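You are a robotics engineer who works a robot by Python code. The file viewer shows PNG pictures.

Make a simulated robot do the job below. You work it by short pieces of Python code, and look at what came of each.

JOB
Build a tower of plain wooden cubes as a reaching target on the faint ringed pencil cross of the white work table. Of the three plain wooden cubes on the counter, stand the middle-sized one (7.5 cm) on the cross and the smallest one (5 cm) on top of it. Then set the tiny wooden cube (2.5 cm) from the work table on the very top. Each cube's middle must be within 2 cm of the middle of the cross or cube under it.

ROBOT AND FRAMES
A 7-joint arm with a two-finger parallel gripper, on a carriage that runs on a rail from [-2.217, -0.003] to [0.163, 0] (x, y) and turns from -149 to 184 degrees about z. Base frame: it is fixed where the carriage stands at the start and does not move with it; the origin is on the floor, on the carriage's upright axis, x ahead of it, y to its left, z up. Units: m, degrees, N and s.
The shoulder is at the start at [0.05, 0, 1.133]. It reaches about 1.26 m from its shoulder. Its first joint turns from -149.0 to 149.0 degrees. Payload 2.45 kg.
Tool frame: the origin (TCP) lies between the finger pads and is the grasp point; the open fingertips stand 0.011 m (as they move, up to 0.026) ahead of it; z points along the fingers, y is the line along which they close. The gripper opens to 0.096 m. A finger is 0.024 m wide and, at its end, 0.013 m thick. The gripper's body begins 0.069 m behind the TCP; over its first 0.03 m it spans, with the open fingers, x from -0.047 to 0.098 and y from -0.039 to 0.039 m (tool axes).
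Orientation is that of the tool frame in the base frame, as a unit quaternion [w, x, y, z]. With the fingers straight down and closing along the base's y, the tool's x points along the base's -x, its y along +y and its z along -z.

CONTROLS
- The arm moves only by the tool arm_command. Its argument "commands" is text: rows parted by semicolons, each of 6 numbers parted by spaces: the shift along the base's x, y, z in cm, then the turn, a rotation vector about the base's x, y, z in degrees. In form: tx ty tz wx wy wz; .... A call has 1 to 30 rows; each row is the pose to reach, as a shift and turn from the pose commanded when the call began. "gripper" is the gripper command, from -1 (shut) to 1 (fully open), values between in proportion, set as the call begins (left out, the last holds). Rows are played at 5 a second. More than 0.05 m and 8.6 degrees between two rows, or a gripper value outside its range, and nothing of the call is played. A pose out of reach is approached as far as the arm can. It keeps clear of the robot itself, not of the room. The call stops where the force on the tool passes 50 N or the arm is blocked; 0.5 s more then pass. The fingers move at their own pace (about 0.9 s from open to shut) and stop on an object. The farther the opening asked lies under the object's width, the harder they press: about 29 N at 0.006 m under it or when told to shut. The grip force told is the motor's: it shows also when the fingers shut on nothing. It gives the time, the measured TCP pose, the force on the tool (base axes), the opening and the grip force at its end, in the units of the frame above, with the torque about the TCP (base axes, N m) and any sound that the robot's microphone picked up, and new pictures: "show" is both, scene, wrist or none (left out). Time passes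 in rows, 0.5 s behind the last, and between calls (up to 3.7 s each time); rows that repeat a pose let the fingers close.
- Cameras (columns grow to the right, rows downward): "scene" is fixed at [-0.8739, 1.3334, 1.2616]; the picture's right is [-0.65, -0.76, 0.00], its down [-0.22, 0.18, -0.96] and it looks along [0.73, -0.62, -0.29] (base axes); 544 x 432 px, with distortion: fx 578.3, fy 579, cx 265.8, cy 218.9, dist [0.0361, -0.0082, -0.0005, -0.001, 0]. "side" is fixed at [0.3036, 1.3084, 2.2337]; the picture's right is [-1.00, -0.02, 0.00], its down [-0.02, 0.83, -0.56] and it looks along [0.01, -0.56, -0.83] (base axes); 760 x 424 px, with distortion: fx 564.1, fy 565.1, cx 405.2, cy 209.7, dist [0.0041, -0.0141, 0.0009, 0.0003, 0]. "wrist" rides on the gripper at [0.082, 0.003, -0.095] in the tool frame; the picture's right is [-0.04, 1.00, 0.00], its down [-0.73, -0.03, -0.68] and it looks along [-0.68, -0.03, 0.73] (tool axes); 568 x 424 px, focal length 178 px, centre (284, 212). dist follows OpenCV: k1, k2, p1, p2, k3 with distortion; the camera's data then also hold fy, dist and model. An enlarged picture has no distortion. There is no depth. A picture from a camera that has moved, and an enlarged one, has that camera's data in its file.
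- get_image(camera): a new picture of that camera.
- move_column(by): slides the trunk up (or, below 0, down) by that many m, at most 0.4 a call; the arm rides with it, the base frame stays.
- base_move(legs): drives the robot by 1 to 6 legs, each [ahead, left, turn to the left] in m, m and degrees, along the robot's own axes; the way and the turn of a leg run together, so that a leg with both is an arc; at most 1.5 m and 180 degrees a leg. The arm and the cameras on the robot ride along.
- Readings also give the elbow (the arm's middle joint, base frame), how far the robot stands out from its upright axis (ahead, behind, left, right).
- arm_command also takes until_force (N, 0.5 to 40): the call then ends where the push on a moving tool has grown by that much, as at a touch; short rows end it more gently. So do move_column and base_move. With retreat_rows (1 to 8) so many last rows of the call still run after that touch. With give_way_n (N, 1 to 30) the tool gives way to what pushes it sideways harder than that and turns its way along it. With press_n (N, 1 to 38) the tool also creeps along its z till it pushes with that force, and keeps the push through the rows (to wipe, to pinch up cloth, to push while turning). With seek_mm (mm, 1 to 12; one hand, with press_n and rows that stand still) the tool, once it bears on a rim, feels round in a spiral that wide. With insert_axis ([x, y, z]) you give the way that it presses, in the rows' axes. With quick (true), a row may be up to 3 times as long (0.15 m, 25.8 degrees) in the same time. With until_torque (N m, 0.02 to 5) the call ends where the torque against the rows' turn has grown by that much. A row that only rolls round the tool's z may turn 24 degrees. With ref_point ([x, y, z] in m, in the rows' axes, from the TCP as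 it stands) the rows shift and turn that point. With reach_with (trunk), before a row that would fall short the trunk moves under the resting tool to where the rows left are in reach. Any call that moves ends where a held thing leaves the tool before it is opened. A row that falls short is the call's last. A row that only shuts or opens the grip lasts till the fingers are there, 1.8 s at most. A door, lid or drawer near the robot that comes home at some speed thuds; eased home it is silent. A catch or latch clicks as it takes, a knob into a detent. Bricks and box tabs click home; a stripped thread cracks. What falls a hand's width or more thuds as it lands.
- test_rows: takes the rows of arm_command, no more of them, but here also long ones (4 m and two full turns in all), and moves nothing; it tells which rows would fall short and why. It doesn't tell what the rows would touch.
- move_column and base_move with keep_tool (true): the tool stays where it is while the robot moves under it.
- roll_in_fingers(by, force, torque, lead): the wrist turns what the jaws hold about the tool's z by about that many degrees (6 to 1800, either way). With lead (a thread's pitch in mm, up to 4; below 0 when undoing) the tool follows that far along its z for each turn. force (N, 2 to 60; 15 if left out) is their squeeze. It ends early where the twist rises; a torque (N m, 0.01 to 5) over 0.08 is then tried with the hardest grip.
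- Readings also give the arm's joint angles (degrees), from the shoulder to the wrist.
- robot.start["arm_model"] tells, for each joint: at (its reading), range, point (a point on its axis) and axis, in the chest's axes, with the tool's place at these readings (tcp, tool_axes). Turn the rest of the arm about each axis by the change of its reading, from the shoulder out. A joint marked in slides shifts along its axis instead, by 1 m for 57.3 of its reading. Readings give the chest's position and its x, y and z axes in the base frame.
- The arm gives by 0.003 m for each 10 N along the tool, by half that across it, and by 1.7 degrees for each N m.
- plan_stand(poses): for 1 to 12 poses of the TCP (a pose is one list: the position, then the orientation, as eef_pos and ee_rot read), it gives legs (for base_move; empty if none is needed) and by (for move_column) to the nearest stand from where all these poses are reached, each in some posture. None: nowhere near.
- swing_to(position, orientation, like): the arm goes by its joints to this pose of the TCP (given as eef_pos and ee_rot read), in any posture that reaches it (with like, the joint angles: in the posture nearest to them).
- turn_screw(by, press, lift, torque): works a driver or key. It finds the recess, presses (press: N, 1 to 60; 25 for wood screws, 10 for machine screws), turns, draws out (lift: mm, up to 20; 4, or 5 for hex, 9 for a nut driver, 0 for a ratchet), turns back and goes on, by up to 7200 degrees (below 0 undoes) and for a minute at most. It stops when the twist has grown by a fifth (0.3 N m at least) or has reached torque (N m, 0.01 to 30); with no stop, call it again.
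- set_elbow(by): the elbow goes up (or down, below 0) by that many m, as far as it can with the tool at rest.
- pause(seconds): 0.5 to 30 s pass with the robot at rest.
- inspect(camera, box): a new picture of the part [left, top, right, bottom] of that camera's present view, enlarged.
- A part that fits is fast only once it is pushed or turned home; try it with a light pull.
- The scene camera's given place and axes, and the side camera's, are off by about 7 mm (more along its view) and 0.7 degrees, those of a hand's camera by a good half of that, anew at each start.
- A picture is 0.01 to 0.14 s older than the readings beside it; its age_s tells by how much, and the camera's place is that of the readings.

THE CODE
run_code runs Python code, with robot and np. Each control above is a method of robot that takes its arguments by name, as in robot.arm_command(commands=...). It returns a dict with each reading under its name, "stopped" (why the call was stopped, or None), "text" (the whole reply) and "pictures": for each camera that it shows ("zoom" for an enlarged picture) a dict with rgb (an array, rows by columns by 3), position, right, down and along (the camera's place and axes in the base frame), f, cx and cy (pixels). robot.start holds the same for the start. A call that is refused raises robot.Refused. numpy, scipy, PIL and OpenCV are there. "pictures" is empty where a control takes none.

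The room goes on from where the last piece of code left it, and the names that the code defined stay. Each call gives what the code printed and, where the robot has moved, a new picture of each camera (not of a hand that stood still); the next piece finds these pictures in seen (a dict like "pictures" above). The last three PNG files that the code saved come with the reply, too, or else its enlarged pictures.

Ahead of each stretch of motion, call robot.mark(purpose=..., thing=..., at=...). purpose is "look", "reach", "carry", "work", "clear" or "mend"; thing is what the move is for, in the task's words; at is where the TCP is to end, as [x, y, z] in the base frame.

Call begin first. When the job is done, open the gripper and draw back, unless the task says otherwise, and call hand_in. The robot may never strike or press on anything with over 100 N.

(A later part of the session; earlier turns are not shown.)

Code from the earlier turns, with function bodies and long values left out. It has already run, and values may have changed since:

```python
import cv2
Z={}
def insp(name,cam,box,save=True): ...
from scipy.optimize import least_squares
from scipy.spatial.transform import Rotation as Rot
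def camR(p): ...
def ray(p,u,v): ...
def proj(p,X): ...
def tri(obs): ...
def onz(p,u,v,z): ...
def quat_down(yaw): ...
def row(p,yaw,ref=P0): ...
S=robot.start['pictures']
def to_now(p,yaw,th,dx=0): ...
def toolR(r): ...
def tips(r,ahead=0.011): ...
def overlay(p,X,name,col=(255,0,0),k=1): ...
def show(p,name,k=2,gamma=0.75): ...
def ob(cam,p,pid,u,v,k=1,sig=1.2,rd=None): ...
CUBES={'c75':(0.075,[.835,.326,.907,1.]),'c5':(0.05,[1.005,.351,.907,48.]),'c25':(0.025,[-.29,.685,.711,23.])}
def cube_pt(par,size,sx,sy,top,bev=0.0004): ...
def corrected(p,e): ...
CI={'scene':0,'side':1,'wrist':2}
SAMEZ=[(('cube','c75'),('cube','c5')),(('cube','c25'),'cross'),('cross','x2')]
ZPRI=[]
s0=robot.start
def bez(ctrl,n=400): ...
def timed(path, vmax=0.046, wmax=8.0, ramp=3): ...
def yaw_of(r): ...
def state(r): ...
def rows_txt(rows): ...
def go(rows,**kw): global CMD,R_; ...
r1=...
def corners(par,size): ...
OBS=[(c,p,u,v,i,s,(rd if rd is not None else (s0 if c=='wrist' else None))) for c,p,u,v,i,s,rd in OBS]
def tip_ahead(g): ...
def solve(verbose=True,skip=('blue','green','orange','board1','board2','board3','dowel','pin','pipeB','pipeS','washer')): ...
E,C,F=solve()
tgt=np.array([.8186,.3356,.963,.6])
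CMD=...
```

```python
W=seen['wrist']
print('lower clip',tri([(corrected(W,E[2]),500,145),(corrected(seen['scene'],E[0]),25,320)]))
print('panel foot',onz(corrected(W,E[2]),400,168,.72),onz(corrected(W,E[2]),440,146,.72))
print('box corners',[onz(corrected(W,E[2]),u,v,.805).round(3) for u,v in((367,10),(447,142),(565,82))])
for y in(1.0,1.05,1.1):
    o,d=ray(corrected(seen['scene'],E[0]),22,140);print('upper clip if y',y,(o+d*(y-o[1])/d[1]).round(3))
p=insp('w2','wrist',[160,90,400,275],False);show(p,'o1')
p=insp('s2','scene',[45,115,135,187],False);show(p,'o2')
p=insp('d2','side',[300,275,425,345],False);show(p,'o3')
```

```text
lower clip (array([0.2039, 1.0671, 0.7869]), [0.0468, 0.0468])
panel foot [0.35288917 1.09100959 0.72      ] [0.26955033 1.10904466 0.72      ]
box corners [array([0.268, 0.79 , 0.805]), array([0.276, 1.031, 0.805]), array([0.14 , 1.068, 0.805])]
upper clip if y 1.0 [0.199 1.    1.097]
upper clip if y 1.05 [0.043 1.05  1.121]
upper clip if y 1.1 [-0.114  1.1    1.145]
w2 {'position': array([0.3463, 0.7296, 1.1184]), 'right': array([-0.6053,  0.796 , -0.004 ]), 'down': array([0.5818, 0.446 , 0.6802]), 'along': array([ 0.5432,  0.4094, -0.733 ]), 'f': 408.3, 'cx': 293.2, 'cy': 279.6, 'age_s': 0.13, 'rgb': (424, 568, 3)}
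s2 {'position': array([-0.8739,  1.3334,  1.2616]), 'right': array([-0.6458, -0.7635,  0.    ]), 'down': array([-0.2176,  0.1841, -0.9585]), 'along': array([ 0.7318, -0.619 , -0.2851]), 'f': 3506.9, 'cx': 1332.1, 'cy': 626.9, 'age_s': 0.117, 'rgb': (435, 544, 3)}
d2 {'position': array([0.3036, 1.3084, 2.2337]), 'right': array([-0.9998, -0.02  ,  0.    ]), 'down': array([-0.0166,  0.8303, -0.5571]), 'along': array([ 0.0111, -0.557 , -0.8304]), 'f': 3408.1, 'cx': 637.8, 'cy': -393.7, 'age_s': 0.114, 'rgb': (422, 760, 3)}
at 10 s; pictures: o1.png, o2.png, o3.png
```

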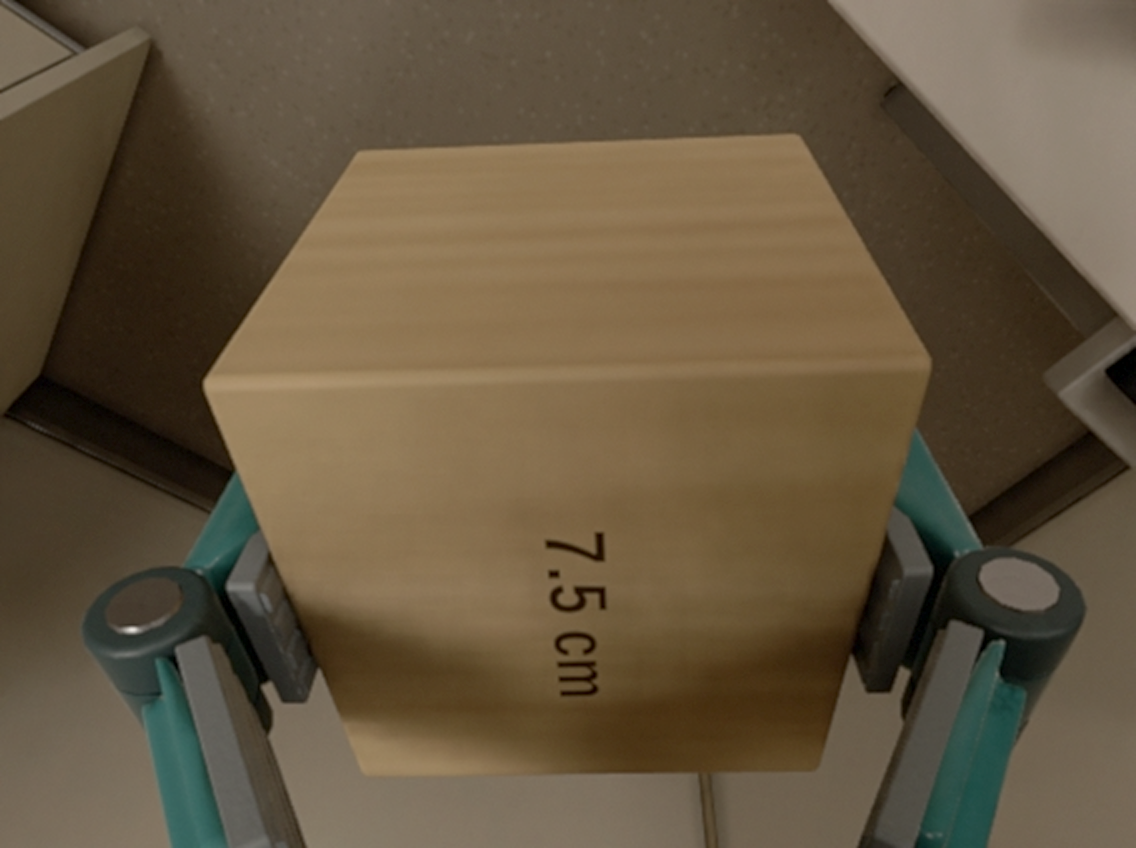

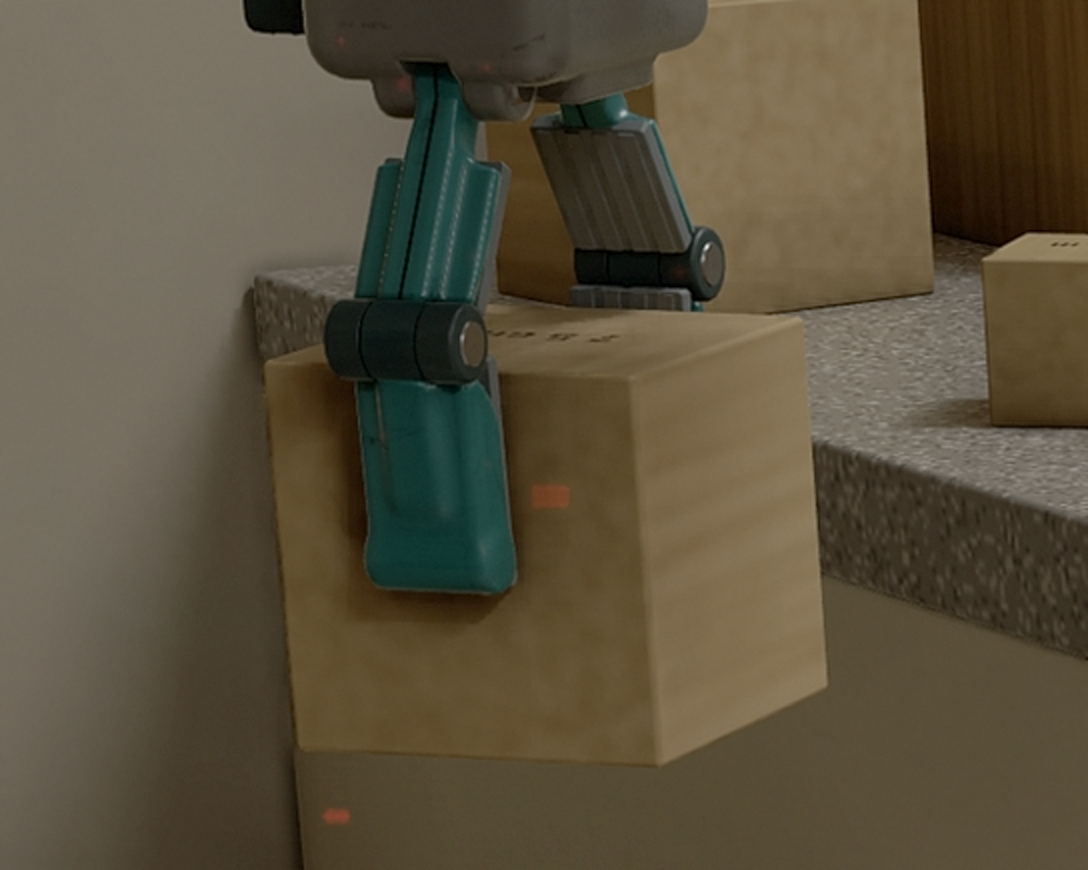

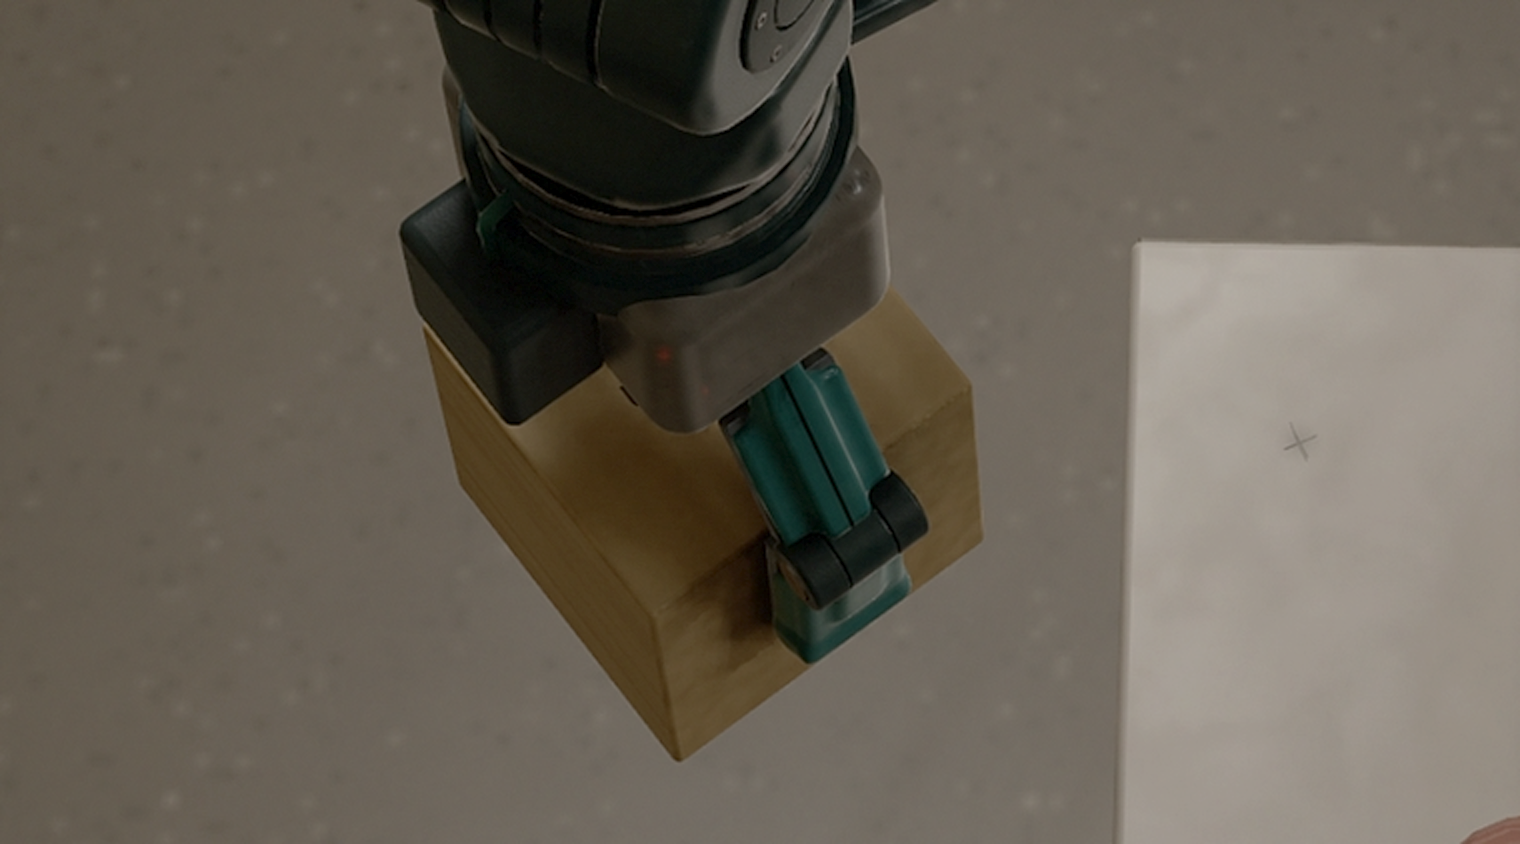

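```python
tgt=np.array([-.224,.8255,.800,90.])
rows=timed(bez([CMD,[.10,.81,1.01,65],[tgt[0],tgt[1],.99,90],tgt]),vmax=.045)
print(rows.round(3))
t=robot.test_rows(commands=rows_txt(rows))['text'];print(t)
if 'every row' in t:
    r3=go(rows)
    p=insp('s3','scene',[190,300,310,396],False);show(p,'o1')
    p=insp('d3','side',[545,335,675,410],False);show(p,'o2')
```

```text
[[ 0.404  0.778  1.023 40.082]
 [ 0.384  0.78   1.022 41.717]
 [ 0.352  0.783  1.021 44.306]
 [ 0.308  0.788  1.018 47.839]
 [ 0.265  0.791  1.016 51.355]
 [ 0.222  0.795  1.013 54.855]
 [ 0.178  0.799  1.009 58.338]
 [ 0.135  0.802  1.005 61.803]
 [ 0.091  0.806  0.999 65.247]
 [ 0.048  0.809  0.993 68.667]
 [ 0.005  0.812  0.985 72.053]
 [-0.037  0.815  0.974 75.394]
 [-0.079  0.817  0.961 78.664]
 [-0.119  0.82   0.944 81.816]
 [-0.156  0.822  0.922 84.757]
 [-0.189  0.824  0.893 87.299]
 [-0.213  0.825  0.857 89.124]
 [-0.222  0.825  0.827 89.824]
 [-0.224  0.825  0.807 89.987]
 [-0.224  0.826  0.8   90.   ]]
every row is in reach
time: 13.6
eef_pos: [-0.1333, 0.8231, 0.9376]
ee_rot: [0.002, -0.661, 0.751, -0.001]
force: [0.0, 0.3, -0.3]
moment: [-0.02, 0.02, 0.0]
finger_gap: 0.0001
grip_force: 23.5
joint angles: [-63.2, 91.5, 9.8, 10.2, -0.2, -91.4, 19.5]
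elbow: [-0.1114, 0.723, 1.1523]
joints allow a turn about the tool's z of: [150.0, -190.0]
trunk travel left (down, up): [-0.638, 0.072]
robot x, y, heading: [0.0029, -0.0015, 39.0]
stands out: [0.466, 1.962, 1.623, 0.33]
chest position: [-0.0004, 0.0006, 1.1325]
chest axes: [[0.776, 0.6308, 0.0], [-0.6308, 0.776, 0.0], [0.0, 0.0, 1.0]]
heard: thud
stopped in row 15: the held thing left the tool; the commanded pose is now the measured one
cmd [-0.1333  0.8231  0.9376 82.7057] meas [-0.1333  0.8231  0.9376 82.7057]
s3 {'position': array([-0.8739,  1.3334,  1.2616]), 'right': array([-0.6458, -0.7635,  0.    ]), 'down': array([-0.2176,  0.1841, -0.9585]), 'along': array([ 0.7318, -0.619 , -0.2851]), 'f': 2623.6, 'cx': 343.3, 'cy': -366.2, 'age_s': 0.099, 'rgb': (435, 544, 3)}
d3 {'position': array([0.3036, 1.3084, 2.2337]), 'right': array([-0.9998, -0.02  ,  0.    ]), 'down': array([-0.0166,  0.8303, -0.5571]), 'along': array([ 0.0111, -0.557 , -0.8304]), 'f': 3177.8, 'cx': -772.6, 'cy': -703.1, 'age_s': 0.13, 'rgb': (422, 760, 3)}
at 14 s; pictures: scene, wrist, side, o1.png, o2.png
```

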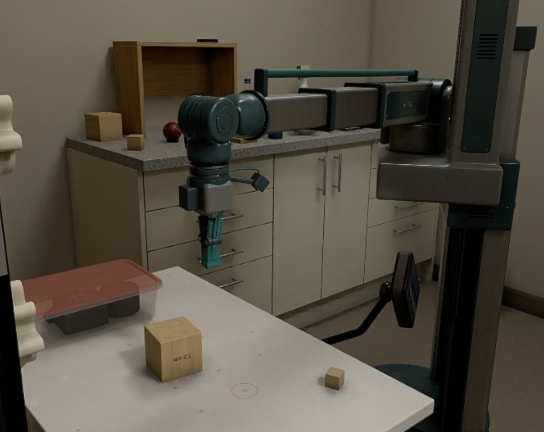

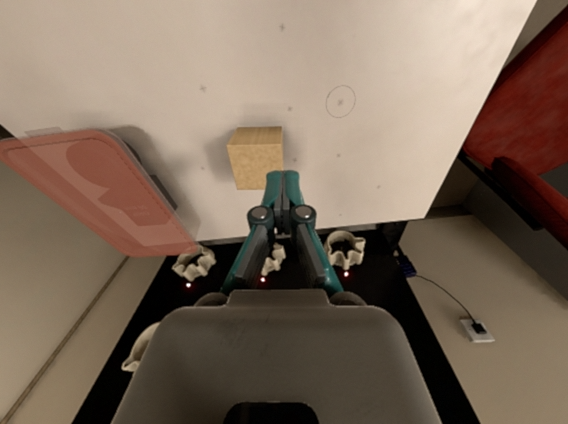

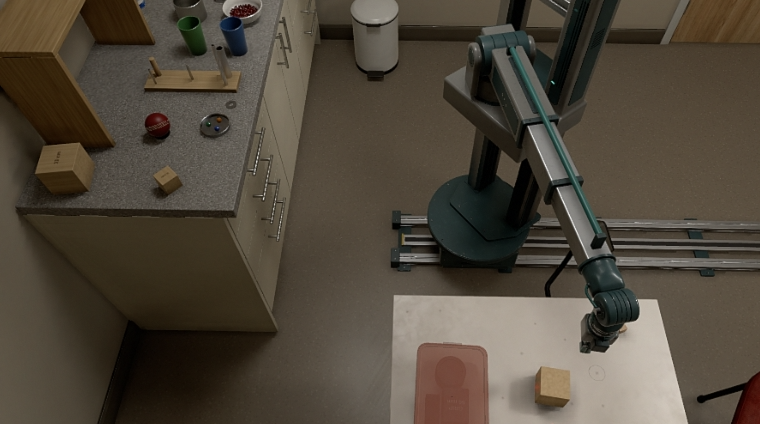

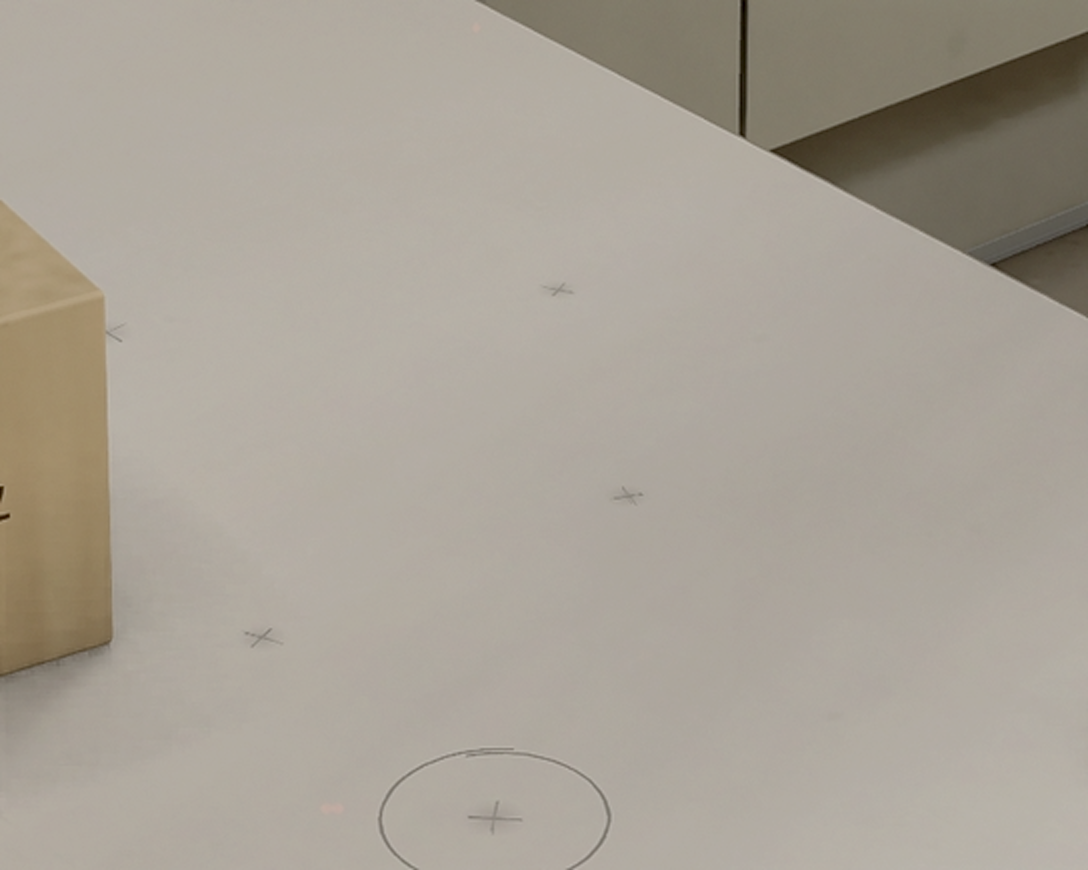

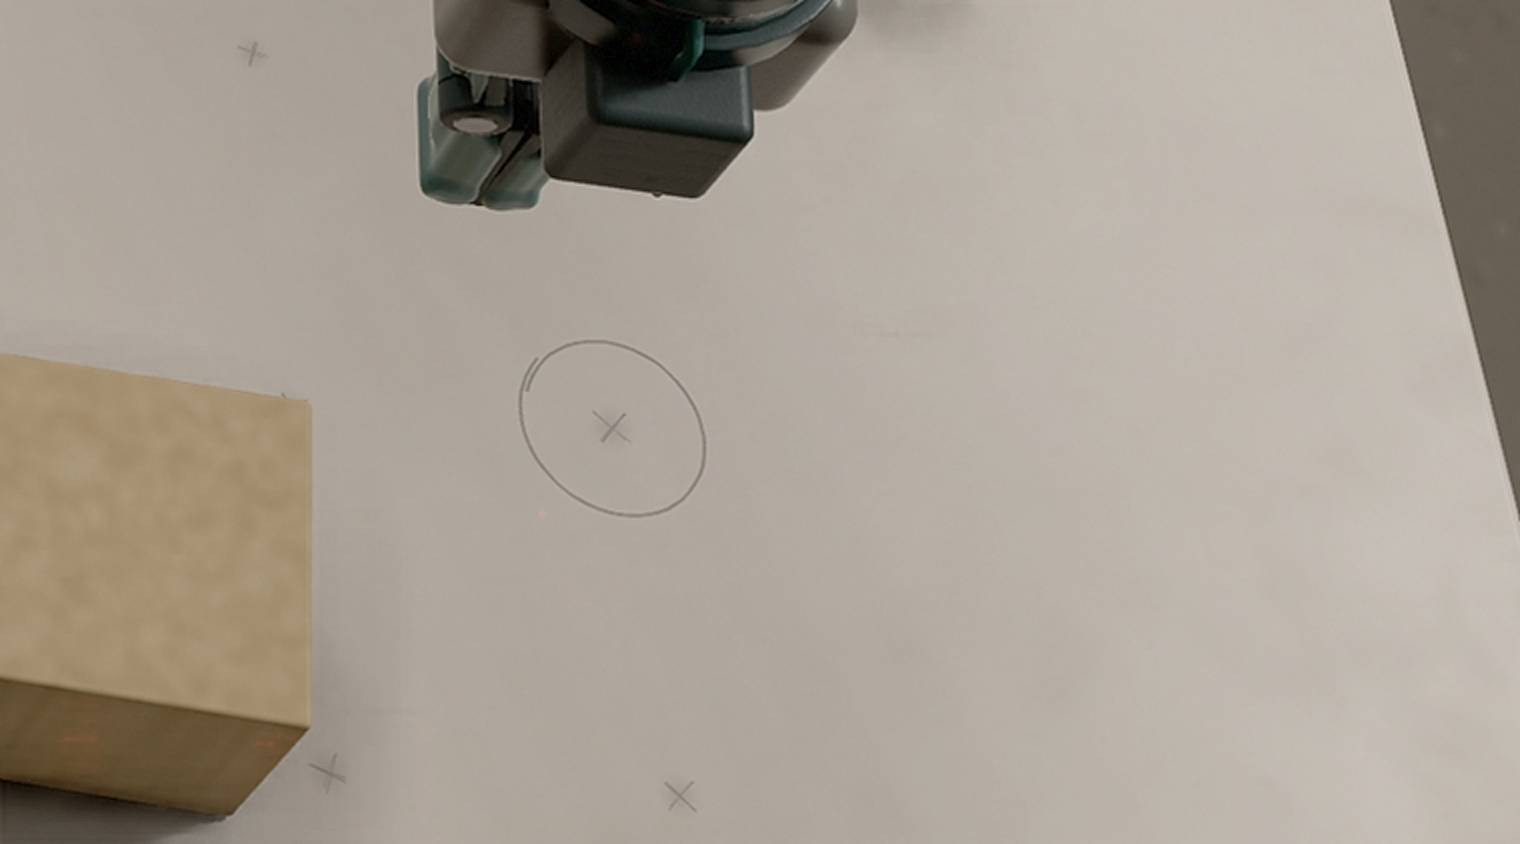

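```python
for cam in('scene','side'):
    a=S[cam]['rgb'].astype(int);b=seen[cam]['rgb'].astype(int)
    box={'scene':(slice(255,340),slice(0,140)),'side':(slice(338,424),slice(410,495))}[cam]
    ga=cv2.cvtColor(a[box].astype(np.uint8),cv2.COLOR_RGB2GRAY).astype(np.float32);gb=cv2.cvtColor(b[box].astype(np.uint8),cv2.COLOR_RGB2GRAY).astype(np.float32)
    print(cam,'box shift px',cv2.phaseCorrelate(ga,gb))
p=insp('s4','scene',[128,312,218,384],False);show(p,'o1')
p=insp('d4','side',[500,350,625,420],False);show(p,'o2')
p=insp('w4','wrist',[180,50,400,215],False);show(p,'o3',gamma=1)
```

```text
scene box shift px ((0.01439501615598715, 0.014785099744976549), 0.9887946018466243)
side box shift px ((0.028487407999605807, -0.0030667803813457795), 0.9919151199011155)
s4 {'position': array([-0.8739,  1.3334,  1.2616]), 'right': array([-0.6458, -0.7635,  0.    ]), 'down': array([-0.2176,  0.1841, -0.9585]), 'along': array([ 0.7318, -0.619 , -0.2851]), 'f': 3505.3, 'cx': 832.2, 'cy': -561.9, 'age_s': 0.099, 'rgb': (435, 544, 3)}
d4 {'position': array([0.3036, 1.3084, 2.2337]), 'right': array([-0.9998, -0.02  ,  0.    ]), 'down': array([-0.0166,  0.8303, -0.5571]), 'along': array([ 0.0111, -0.557 , -0.8304]), 'f': 3403.9, 'cx': -568.1, 'cy': -843.6, 'age_s': 0.13, 'rgb': (422, 760, 3)}
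w4 {'position': array([-0.1483,  0.7422,  1.0333]), 'right': array([-0.9861,  0.1666, -0.0029]), 'down': array([0.1199, 0.722 , 0.6814]), 'along': array([ 0.1156,  0.6714, -0.732 ]), 'f': 457.8, 'cx': 268.6, 'cy': 416.3, 'age_s': 0.112, 'rgb': (424, 568, 3)}
at 14 s; pictures: o1.png, o2.png, o3.png
```

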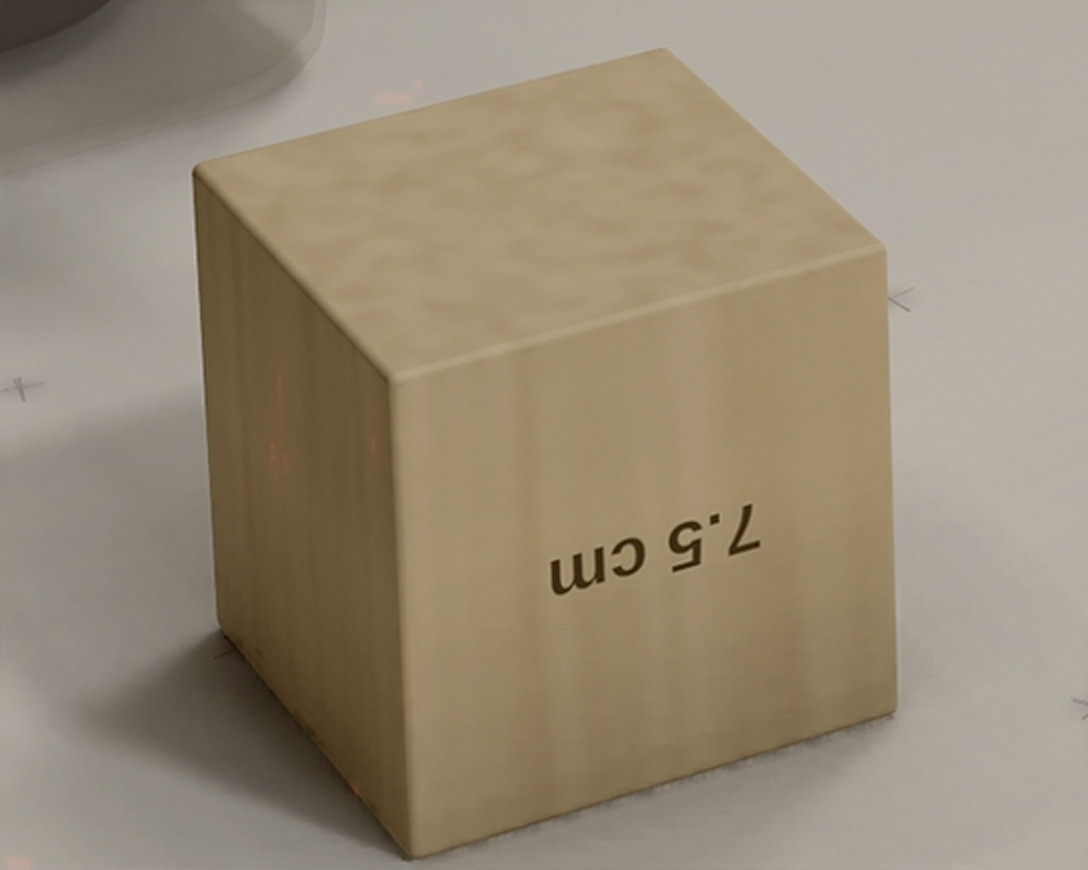

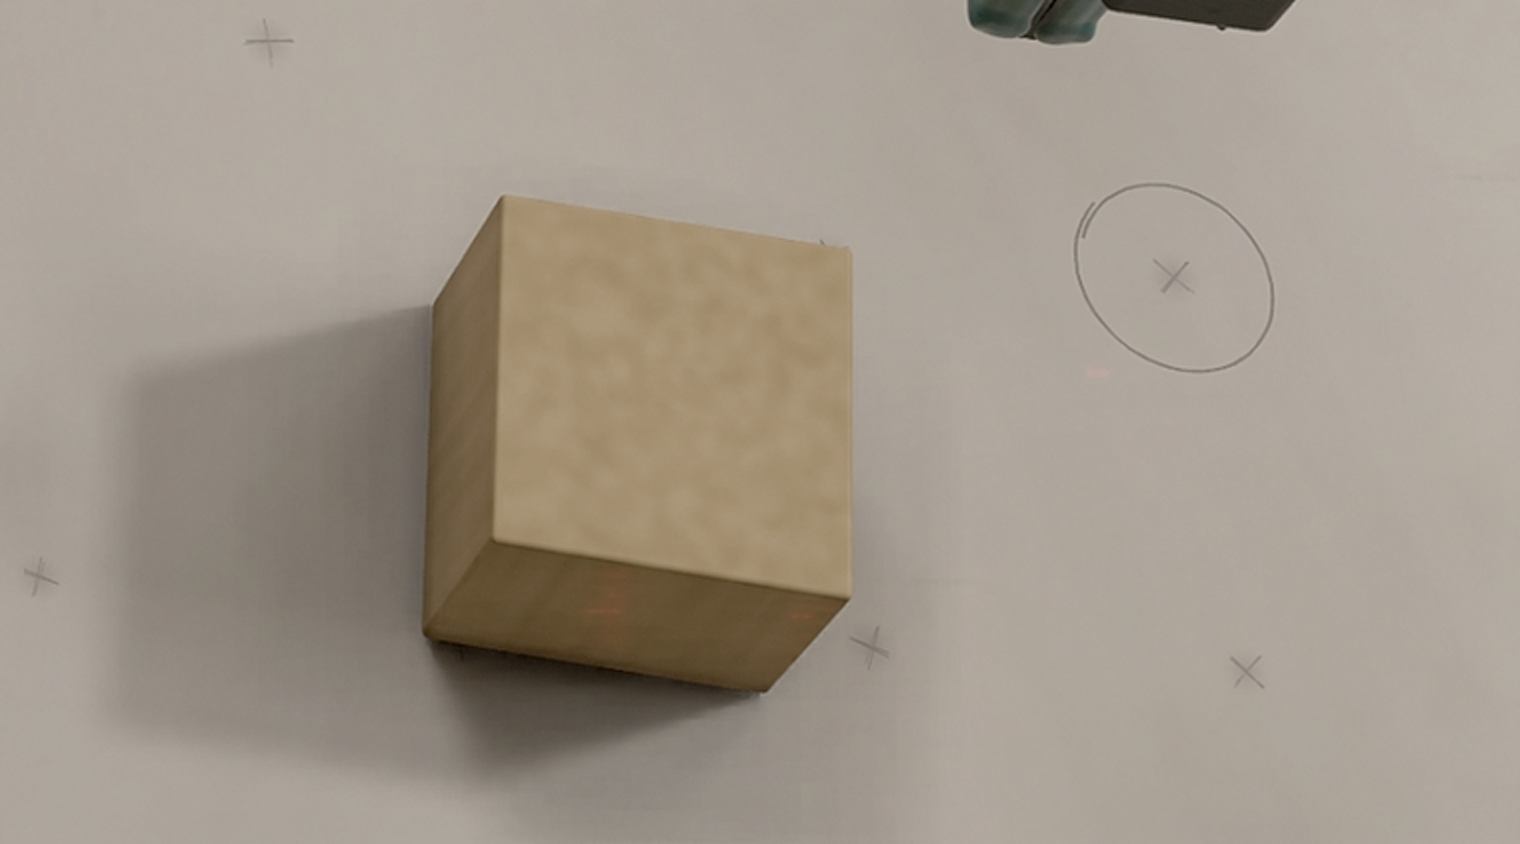

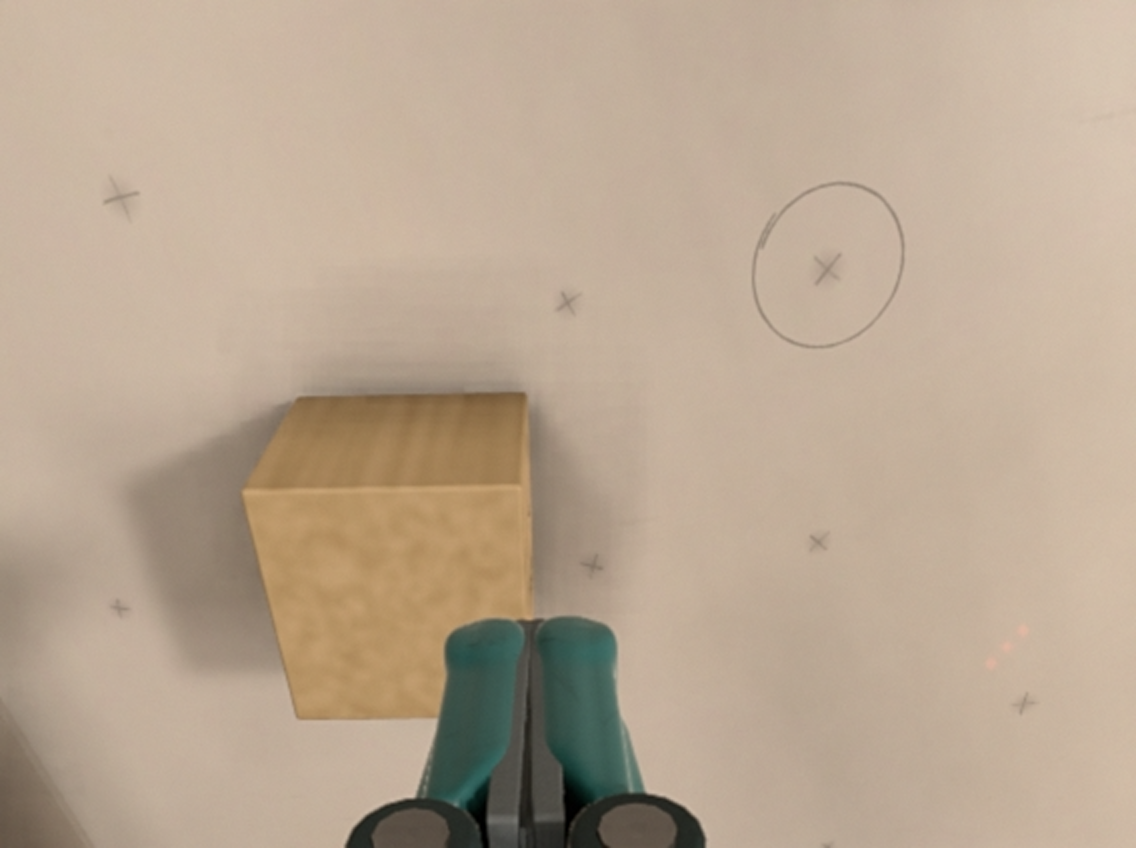

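```python
for c in C: CUBES[c]=(CUBES[c][0],list(C[c]))
CUBES['c75b']=(.075,[-.09,.895,.72,-7.])
def addc(cam,p,name,lst,rd=None,sig=1.2):
    for (sx,sy,t,u,v) in lst: ob(cam,p,(name,sx,sy,t),u,v,2,sig,rd)
addc('side',Z['d4'],'c75b',[(1,-1,1,502,196),(-1,-1,1,852,248),(-1,1,1,850,598),(1,1,1,494,540),(1,-1,0,433,304),(1,1,0,423,635),(-1,1,0,766,693)])
addc('scene',Z['s4'],'c75b',[(-1,1,1,395,380),(-1,-1,1,884,248),(1,-1,1,663,48),(1,1,1,194,167),(-1,1,0,411,859),(-1,-1,0,897,712),(1,1,0,218,627)])
addc('wrist',Z['w4'],'c75b',[(1,-1,1,244,491),(-1,-1,1,521,486),(1,1,1,297,719),(1,-1,0,298,397),(-1,-1,0,527,392)],r3)
for n,uv in(('cross',(827,268)),('x2',(567,302)),('x3',(121,197)),('x4',(593,565)),('x5',(819,542)),('x6',(120,607))): ob('wrist',Z['w4'],n,*uv,2,1.2,r3)
for n,uv in(('x3',(269,41)),('x4',(872,647)),('x5',(1247,671)),('x6',(40,576))): ob('side',Z['d4'],n,*uv,2); SAMEZ.append((n,'cross'))
ob('scene',Z['s4'],'x6',21,388,2)
SAMEZ.append((('cube','c75b'),'cross'))
E,C,F=solve()
W=corrected(seen['wrist'],E[2])
print('panel foot',onz(W,200,241,.72).round(3),onz(W,400,222,.72).round(3))
for uv in((193,258),(272,255),(345,245)):
    o,d=ray(W,*uv);print([(o+d*(y-o[1])/d[1]).round(3) for y in(1.05,1.1)])
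print('box near side',[onz(W,u,v,.805).round(3) for u,v in((108,130),(198,246))])
```

```text
cost 42.7 n 143 tip [ 0.0013 -0.0002]
scene [-3.4  4.6 -8.9] [-0.16 -0.27  0.41]
side [ 4.3  2.8 -6.1] [ 0.2  -0.37  0.05]
wrist [2.4 2.  3.4] [0.28 0.24 0.32]
 pose err [ 0.7 -1.1  0. ] [-0.12 -0.16 -0.07]
 pose err [-0.2  0.4  0.1] [-0.14  0.09  0.03]
 pose err [-0.3  0.3 -0. ] [0.03 0.08 0.06]
c75 [0.8185 0.3354 0.9085 0.6057] +- [0.0008 0.0007 0.0015 0.1707]
c5 [ 0.988   0.3597  0.9083 47.4561] +- [0.0009 0.0009 0.0016 0.3287]
c25 [-0.3053  0.6975  0.7187 22.0445] +- [0.0011 0.0012 0.0017 0.5157]
c75b [-0.0856  0.8746  0.7185 -8.0945] +- [0.001  0.0011 0.0017 0.159 ]
cross [-0.2218  0.8234  0.7187] +- [0.0011 0.0012 0.0017]
x2 [-0.1447  0.8198  0.7187] +- [0.0011 0.0011 0.0017]
x3 [-0.0228  0.7727  0.7187] +- [0.0011 0.0011 0.0017]
x4 [-0.1416  0.9065  0.7187] +- [0.0012 0.0013 0.0017]
x5 [-0.2228  0.9102  0.7187] +- [0.0012 0.0013 0.0017]
x6 [0.0393 0.8947 0.7187] +- [0.0011 0.0011 0.0017]
[('scene', ('tip', -1, -1), array([ 4. , -0.6]))]
panel foot [0.158 1.11  0.72 ] [-0.381  1.115  0.72 ]
[array([0.106, 1.05 , 0.818]), array([0.148, 1.1  , 0.783])]
[array([-0.072,  1.05 ,  0.828]), array([-0.06 ,  1.1  ,  0.794])]
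[array([-0.219,  1.05 ,  0.82 ]), array([-0.23 ,  1.1  ,  0.785])]
box near side [array([0.079, 0.786, 0.805]), array([0.087, 1.027, 0.805])]
at 14 s; pictures: none, as the robot has not moved
```

```python
RD=Rot.from_quat([0,1,0,0])
def Rof(p): return Rot.from_euler('z',p[3],degrees=True)*Rot.from_euler('y',p[4],degrees=True)*RD
def timed(path,vmax=0.046,wmax=8.0,ramp=3):
    d=np.diff(path,axis=0);c=np.maximum(np.linalg.norm(d[:,:3],axis=1)/vmax,np.linalg.norm(d[:,3:],axis=1)/wmax)
    s=np.r_[0,np.cumsum(c)];n=1
    while True:
        i=np.arange(n);w=np.minimum(1,np.minimum((i+.7)/(ramp+.7),(n-i-.4)/(ramp+.6)))
        if w.sum()>=s[-1]:break
        n+=1
    u=np.cumsum(w)/w.sum()*s[-1]
    return np.c_[[np.interp(u,s,path[:,k]) for k in range(path.shape[1])]].T
CMD=np.r_[state(r3),0.];CMDR=toolR(r3)
def rows_txt(rows):
    return ';'.join(' '.join(f"{v:.3f}" for v in np.r_[(np.array(p[:3])-CMD[:3])*100,(Rof(p)*CMDR.inv()).as_rotvec(degrees=True)]) for p in rows)
def go(rows,**kw):
    global CMD,CMDR,R_
    R_=robot.arm_command(commands=rows_txt(rows),**kw)
    if not R_['stopped']: CMD=np.array(rows[-1],float);CMDR=Rof(CMD)
    else: CMD=np.r_[R_['eef_pos'],rows[-1][3:]];CMDR=toolR(R_)
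    print('\n'.join(l for l in R_['text'].split('\n') if not l.startswith(('chest a','stands','robot x','trunk','joints allow','elbow'))));print('cmd',CMD.round(4));return R_
c0=np.r_[C['c75b'][:2],C['c75b'][2]+.0375];psi=C['c75b'][3];DD=.024
def tcp_for(c,yaw,pitch,d): return np.r_[np.array(c)-d*Rof([0,0,0,yaw,pitch]).apply([0,0,1]),yaw,pitch]
grasp=tcp_for(c0,psi,-45,DD);pre=tcp_for(c0,psi,-45,DD+.07);pre2=tcp_for(c0,psi,-45,DD+.10)
reach=timed(bez([CMD,np.r_[pre2[:3],(CMD[3]+psi)/2-10,-27],pre]),wmax=7.5)
c1=np.r_[F['cross'][:2],F['cross'][2]+.0375]
cp=bez([np.r_[c0,psi,-45],np.r_[c0+[0,0,.05],psi,-45],np.r_[c0+[0,0,.06],psi,-45],np.r_[c1+[0,0,.06],0,45],np.r_[c1+[0,0,.05],0,45],np.r_[c1+[0,0,.012],0,45]])
carry=timed(np.array([tcp_for(q[:3],q[3],q[4],DD) for q in cp]),vmax=.022,wmax=6.5,ramp=2)
print(reach.round(3));print(carry.round(3))
print(robot.test_rows(commands=rows_txt(list(reach)+[grasp]))['text'])
print(robot.test_rows(commands=rows_txt([pre,grasp]+list(carry)))['text'])
cam=np.array([[x,y,z] for x in(.07,.12) for y in(-.02,.02) for z in(-.08,-.125)]+[[x,y,-.069] for x in(-.047,.098) for y in(-.039,.039)])
print('lowest body/camera point over table',min((Rof(p).apply(cam)+p[:3])[:,2].min() for p in list(reach)+[grasp]+list(carry))-.7187)
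cl=Rof(grasp).inv().apply(corners(C['c75b'],.075)-grasp[:3])
print('cube clearance',[round((Rof(p).apply(cl)+p[:3])[:,2].min()-.7187,3) for p in carry])
```

```text
[[ -0.134   0.825   0.935  81.449  -0.613]
 [ -0.136   0.828   0.93   78.397  -2.101]
 [ -0.139   0.833   0.922  73.55   -4.467]
 [ -0.143   0.84    0.912  66.911  -7.714]
 [ -0.147   0.847   0.901  60.274 -10.966]
 [ -0.15    0.853   0.891  53.639 -14.223]
 [ -0.153   0.859   0.882  47.008 -17.486]
 [ -0.155   0.864   0.872  40.379 -20.756]
 [ -0.157   0.869   0.864  33.755 -24.032]
 [ -0.158   0.874   0.855  27.134 -27.316]
 [ -0.159   0.877   0.848  20.517 -30.609]
 [ -0.159   0.88    0.841  13.905 -33.911]
 [ -0.157   0.882   0.834   7.297 -37.223]
 [ -0.156   0.884   0.829   0.696 -40.547]
 [ -0.154   0.884   0.825  -4.067 -42.956]
 [ -0.152   0.884   0.823  -6.996 -44.442]
 [ -0.151   0.884   0.823  -8.095 -45.   ]]
[[ -0.102   0.877   0.779  -8.093 -44.989]
 [ -0.103   0.877   0.792  -8.045 -44.451]
 [ -0.109   0.873   0.811  -7.596 -39.462]
 [ -0.117   0.869   0.82   -7.018 -33.028]
 [ -0.124   0.865   0.825  -6.439 -26.593]
 [ -0.131   0.861   0.829  -5.86  -20.159]
 [ -0.139   0.857   0.831  -5.282 -13.724]
 [ -0.146   0.853   0.833  -4.703  -7.29 ]
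 [ -0.153   0.85    0.834  -4.124  -0.855]
 [ -0.16    0.846   0.833  -3.545   5.579]
 [ -0.167   0.842   0.833  -2.967  12.013]
 [ -0.174   0.838   0.831  -2.388  18.448]
 [ -0.181   0.835   0.828  -1.809  24.882]
 [ -0.189   0.831   0.824  -1.231  31.317]
 [ -0.196   0.827   0.818  -0.652  37.751]
 [ -0.204   0.824   0.804  -0.097  43.923]
 [ -0.205   0.823   0.79   -0.002  44.982]
 [ -0.205   0.823   0.785   0.     45.   ]]
every row is in reach
every row is in reach
lowest body/camera point over table 0.026019504197622334
cube clearance [np.float64(0.006), np.float64(0.019), np.float64(0.034), np.float64(0.037), np.float64(0.038), np.float64(0.039), np.float64(0.038), np.float64(0.038), np.float64(0.038), np.float64(0.039), np.float64(0.039), np.float64(0.04), np.float64(0.04), np.float64(0.04), np.float64(0.039), np.float64(0.03), np.float64(0.017), np.float64(0.012)]
at 14 s; pictures: scene, wrist, side
```

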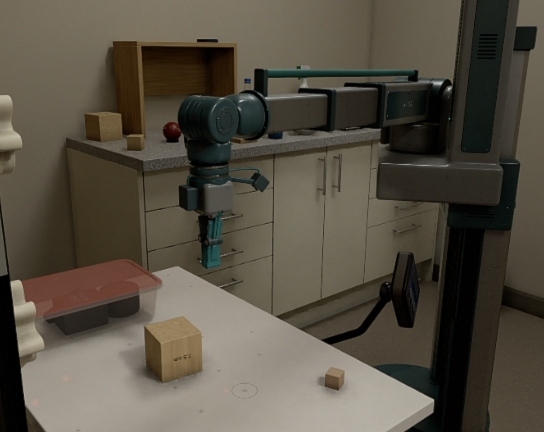

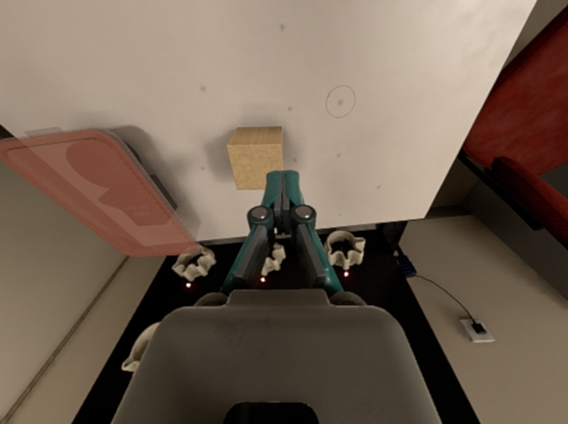

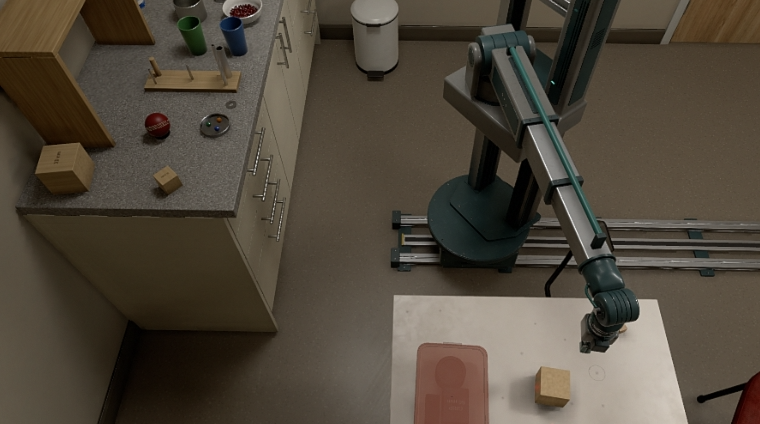

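```python
robot.mark(purpose='mend',thing='middle-sized wooden cube (7.5 cm)',at=[float(v) for v in grasp[:3]])
r5=go(reach,gripper=1)
p=insp('w5','wrist',[160,90,400,275],False)
overlay(corrected(p,E[2]),corners(C['c75b'],.075),'o1',k=2)
p=insp('s5','scene',[125,240,315,392],False)
overlay(corrected(p,E[0]),np.r_[tips(r5),corners(C['c75b'],.075)],'o2',k=2)
```

```text
time: 17.4
eef_pos: [-0.1504, 0.8851, 0.8211]
ee_rot: [0.382, 0.065, 0.921, -0.029]
force: [0.0, 0.1, 0.0]
moment: [-0.04, -0.01, 0.0]
finger_gap: 0.0956
grip_force: 0.0
joint angles: [-72.2, 80.4, 13.9, 14.3, -39.3, -103.1, 118.0]
chest position: [-0.0004, 0.0006, 1.1325]
cmd [ -0.1514   0.884    0.8225  -8.0945 -45.    ]
w5 {'position': array([-0.2758,  0.9062,  0.8305]), 'right': array([0.1673, 0.9856, 0.0257]), 'down': array([ 0.0333, -0.0316,  0.9989]), 'along': array([ 0.9854, -0.1663, -0.0381]), 'f': 408.3, 'cx': 293.2, 'cy': 279.6, 'age_s': 0.127, 'rgb': (424, 568, 3)}
s5 {'position': array([-0.8739,  1.3334,  1.2616]), 'right': array([-0.6458, -0.7635,  0.    ]), 'down': array([-0.2176,  0.1841, -0.9585]), 'along': array([ 0.7318, -0.619 , -0.2851]), 'f': 1659.0, 'cx': 402.8, 'cy': -59.9, 'age_s': 0.114, 'rgb': (435, 544, 3)}
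at 17 s; pictures: scene, wrist, side, o1.png, o2.png
```

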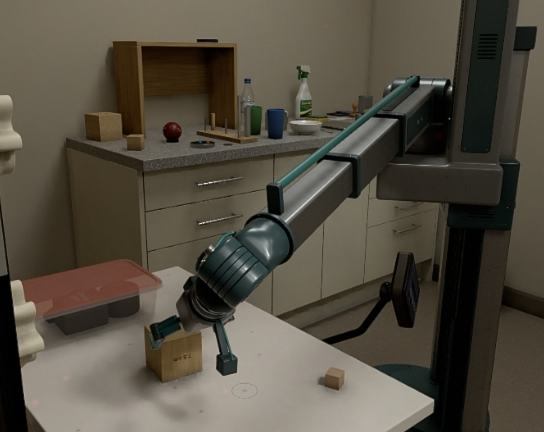

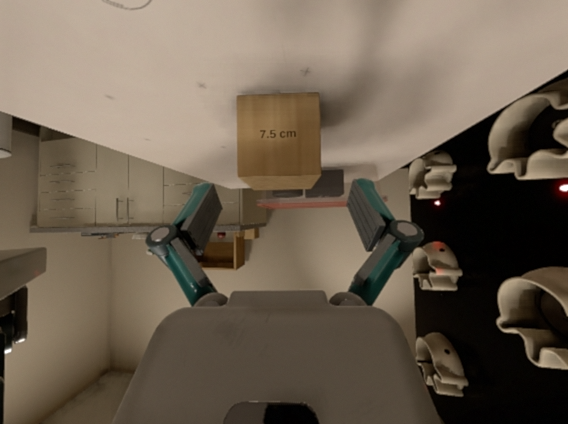

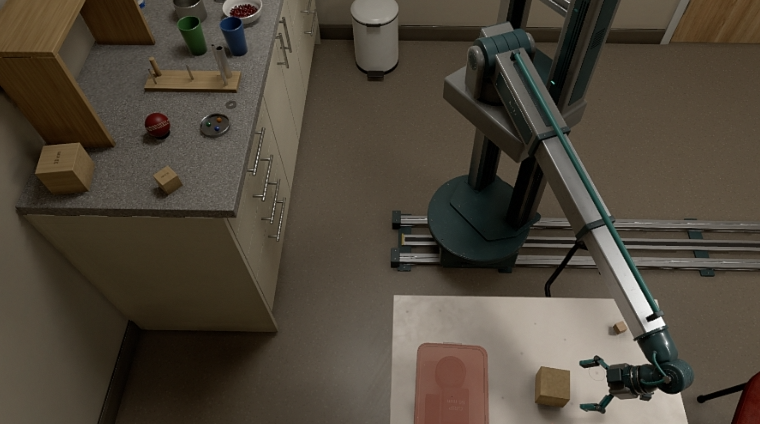

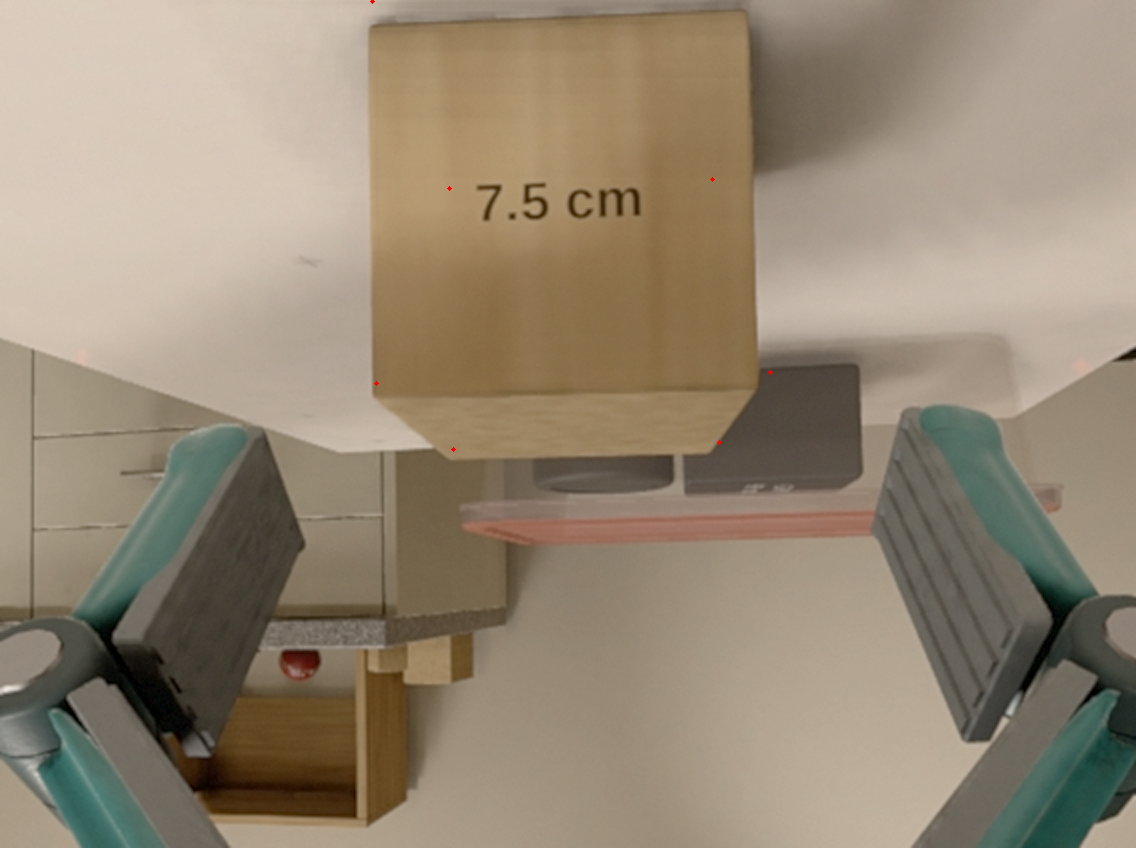

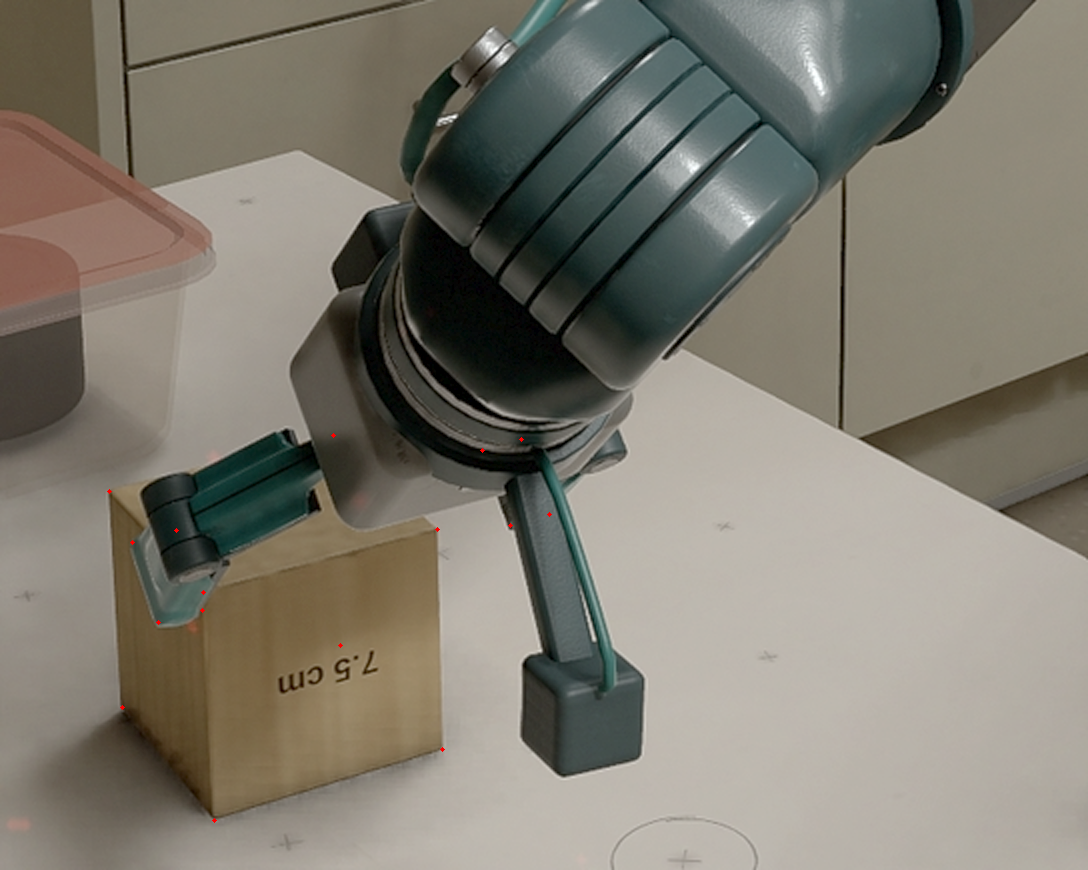

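```python
for c in C: CUBES[c]=(CUBES[c][0],list(C[c]))
addc('wrist',Z['w5'],'c75b',[(-1,-1,0,369,26),(-1,1,0,748,11),(-1,1,1,759,388),(-1,-1,1,373,397),(1,-1,1,451,459),(1,1,1,711,452)],r5)
E,C,F=solve()
c0=np.r_[C['c75b'][:2],C['c75b'][2]+.0375];psi=C['c75b'][3]
print('cube in tool',toolR(r5).inv().apply(c0-r5['eef_pos']))
```

```text
cost 46.6 n 149 tip [ 0.0015 -0.002 ]
scene [-2.7  1.3 -7.5] [-0.14 -0.25  0.42]
side [ 4.2  1.8 -5.9] [ 0.17 -0.37  0.07]
wrist [2.5 3.4 1.2] [0.21 0.27 0.34]
 pose err [ 0.9 -1.1  0.1] [-0.11 -0.22 -0.06]
 pose err [-0.2  0.2  0.2] [-0.14  0.08  0.04]
 pose err [0.1 0.1 0. ] [0.02 0.02 0.05]
 pose err [-0.7  0.5 -0.4] [0.03 0.08 0.01]
c75 [0.8181 0.3352 0.9109 0.6167] +- [0.0007 0.0007 0.0014 0.1675]
c5 [ 0.9874  0.3595  0.9107 47.4849] +- [0.0009 0.0008 0.0014 0.3285]
c25 [-0.3044  0.6963  0.7215 22.0654] +- [0.001  0.0009 0.0013 0.5139]
c75b [-0.085   0.8734  0.7214 -8.0808] +- [0.0009 0.0007 0.0012 0.1475]
cross [-0.221   0.8222  0.7215] +- [0.001  0.0008 0.0012]
x2 [-0.1441  0.8186  0.7215] +- [0.0009 0.0008 0.0013]
x3 [-0.0223  0.7716  0.7216] +- [0.0009 0.0008 0.0013]
x4 [-0.1409  0.9052  0.7215] +- [0.001  0.0009 0.0013]
x5 [-0.2221  0.9089  0.7216] +- [0.0011 0.0009 0.0013]
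x6 [0.0397 0.8935 0.7216] +- [0.0009 0.0008 0.0013]
[('scene', ('tip', 1, 1), array([-2.6, -0.5])), ('scene', ('tip', -1, -1), array([ 3.8, -0.1]))]
cube in tool [-0.00284151 -0.00207467  0.09093392]
at 17 s; pictures: none, as the robot has not moved
```

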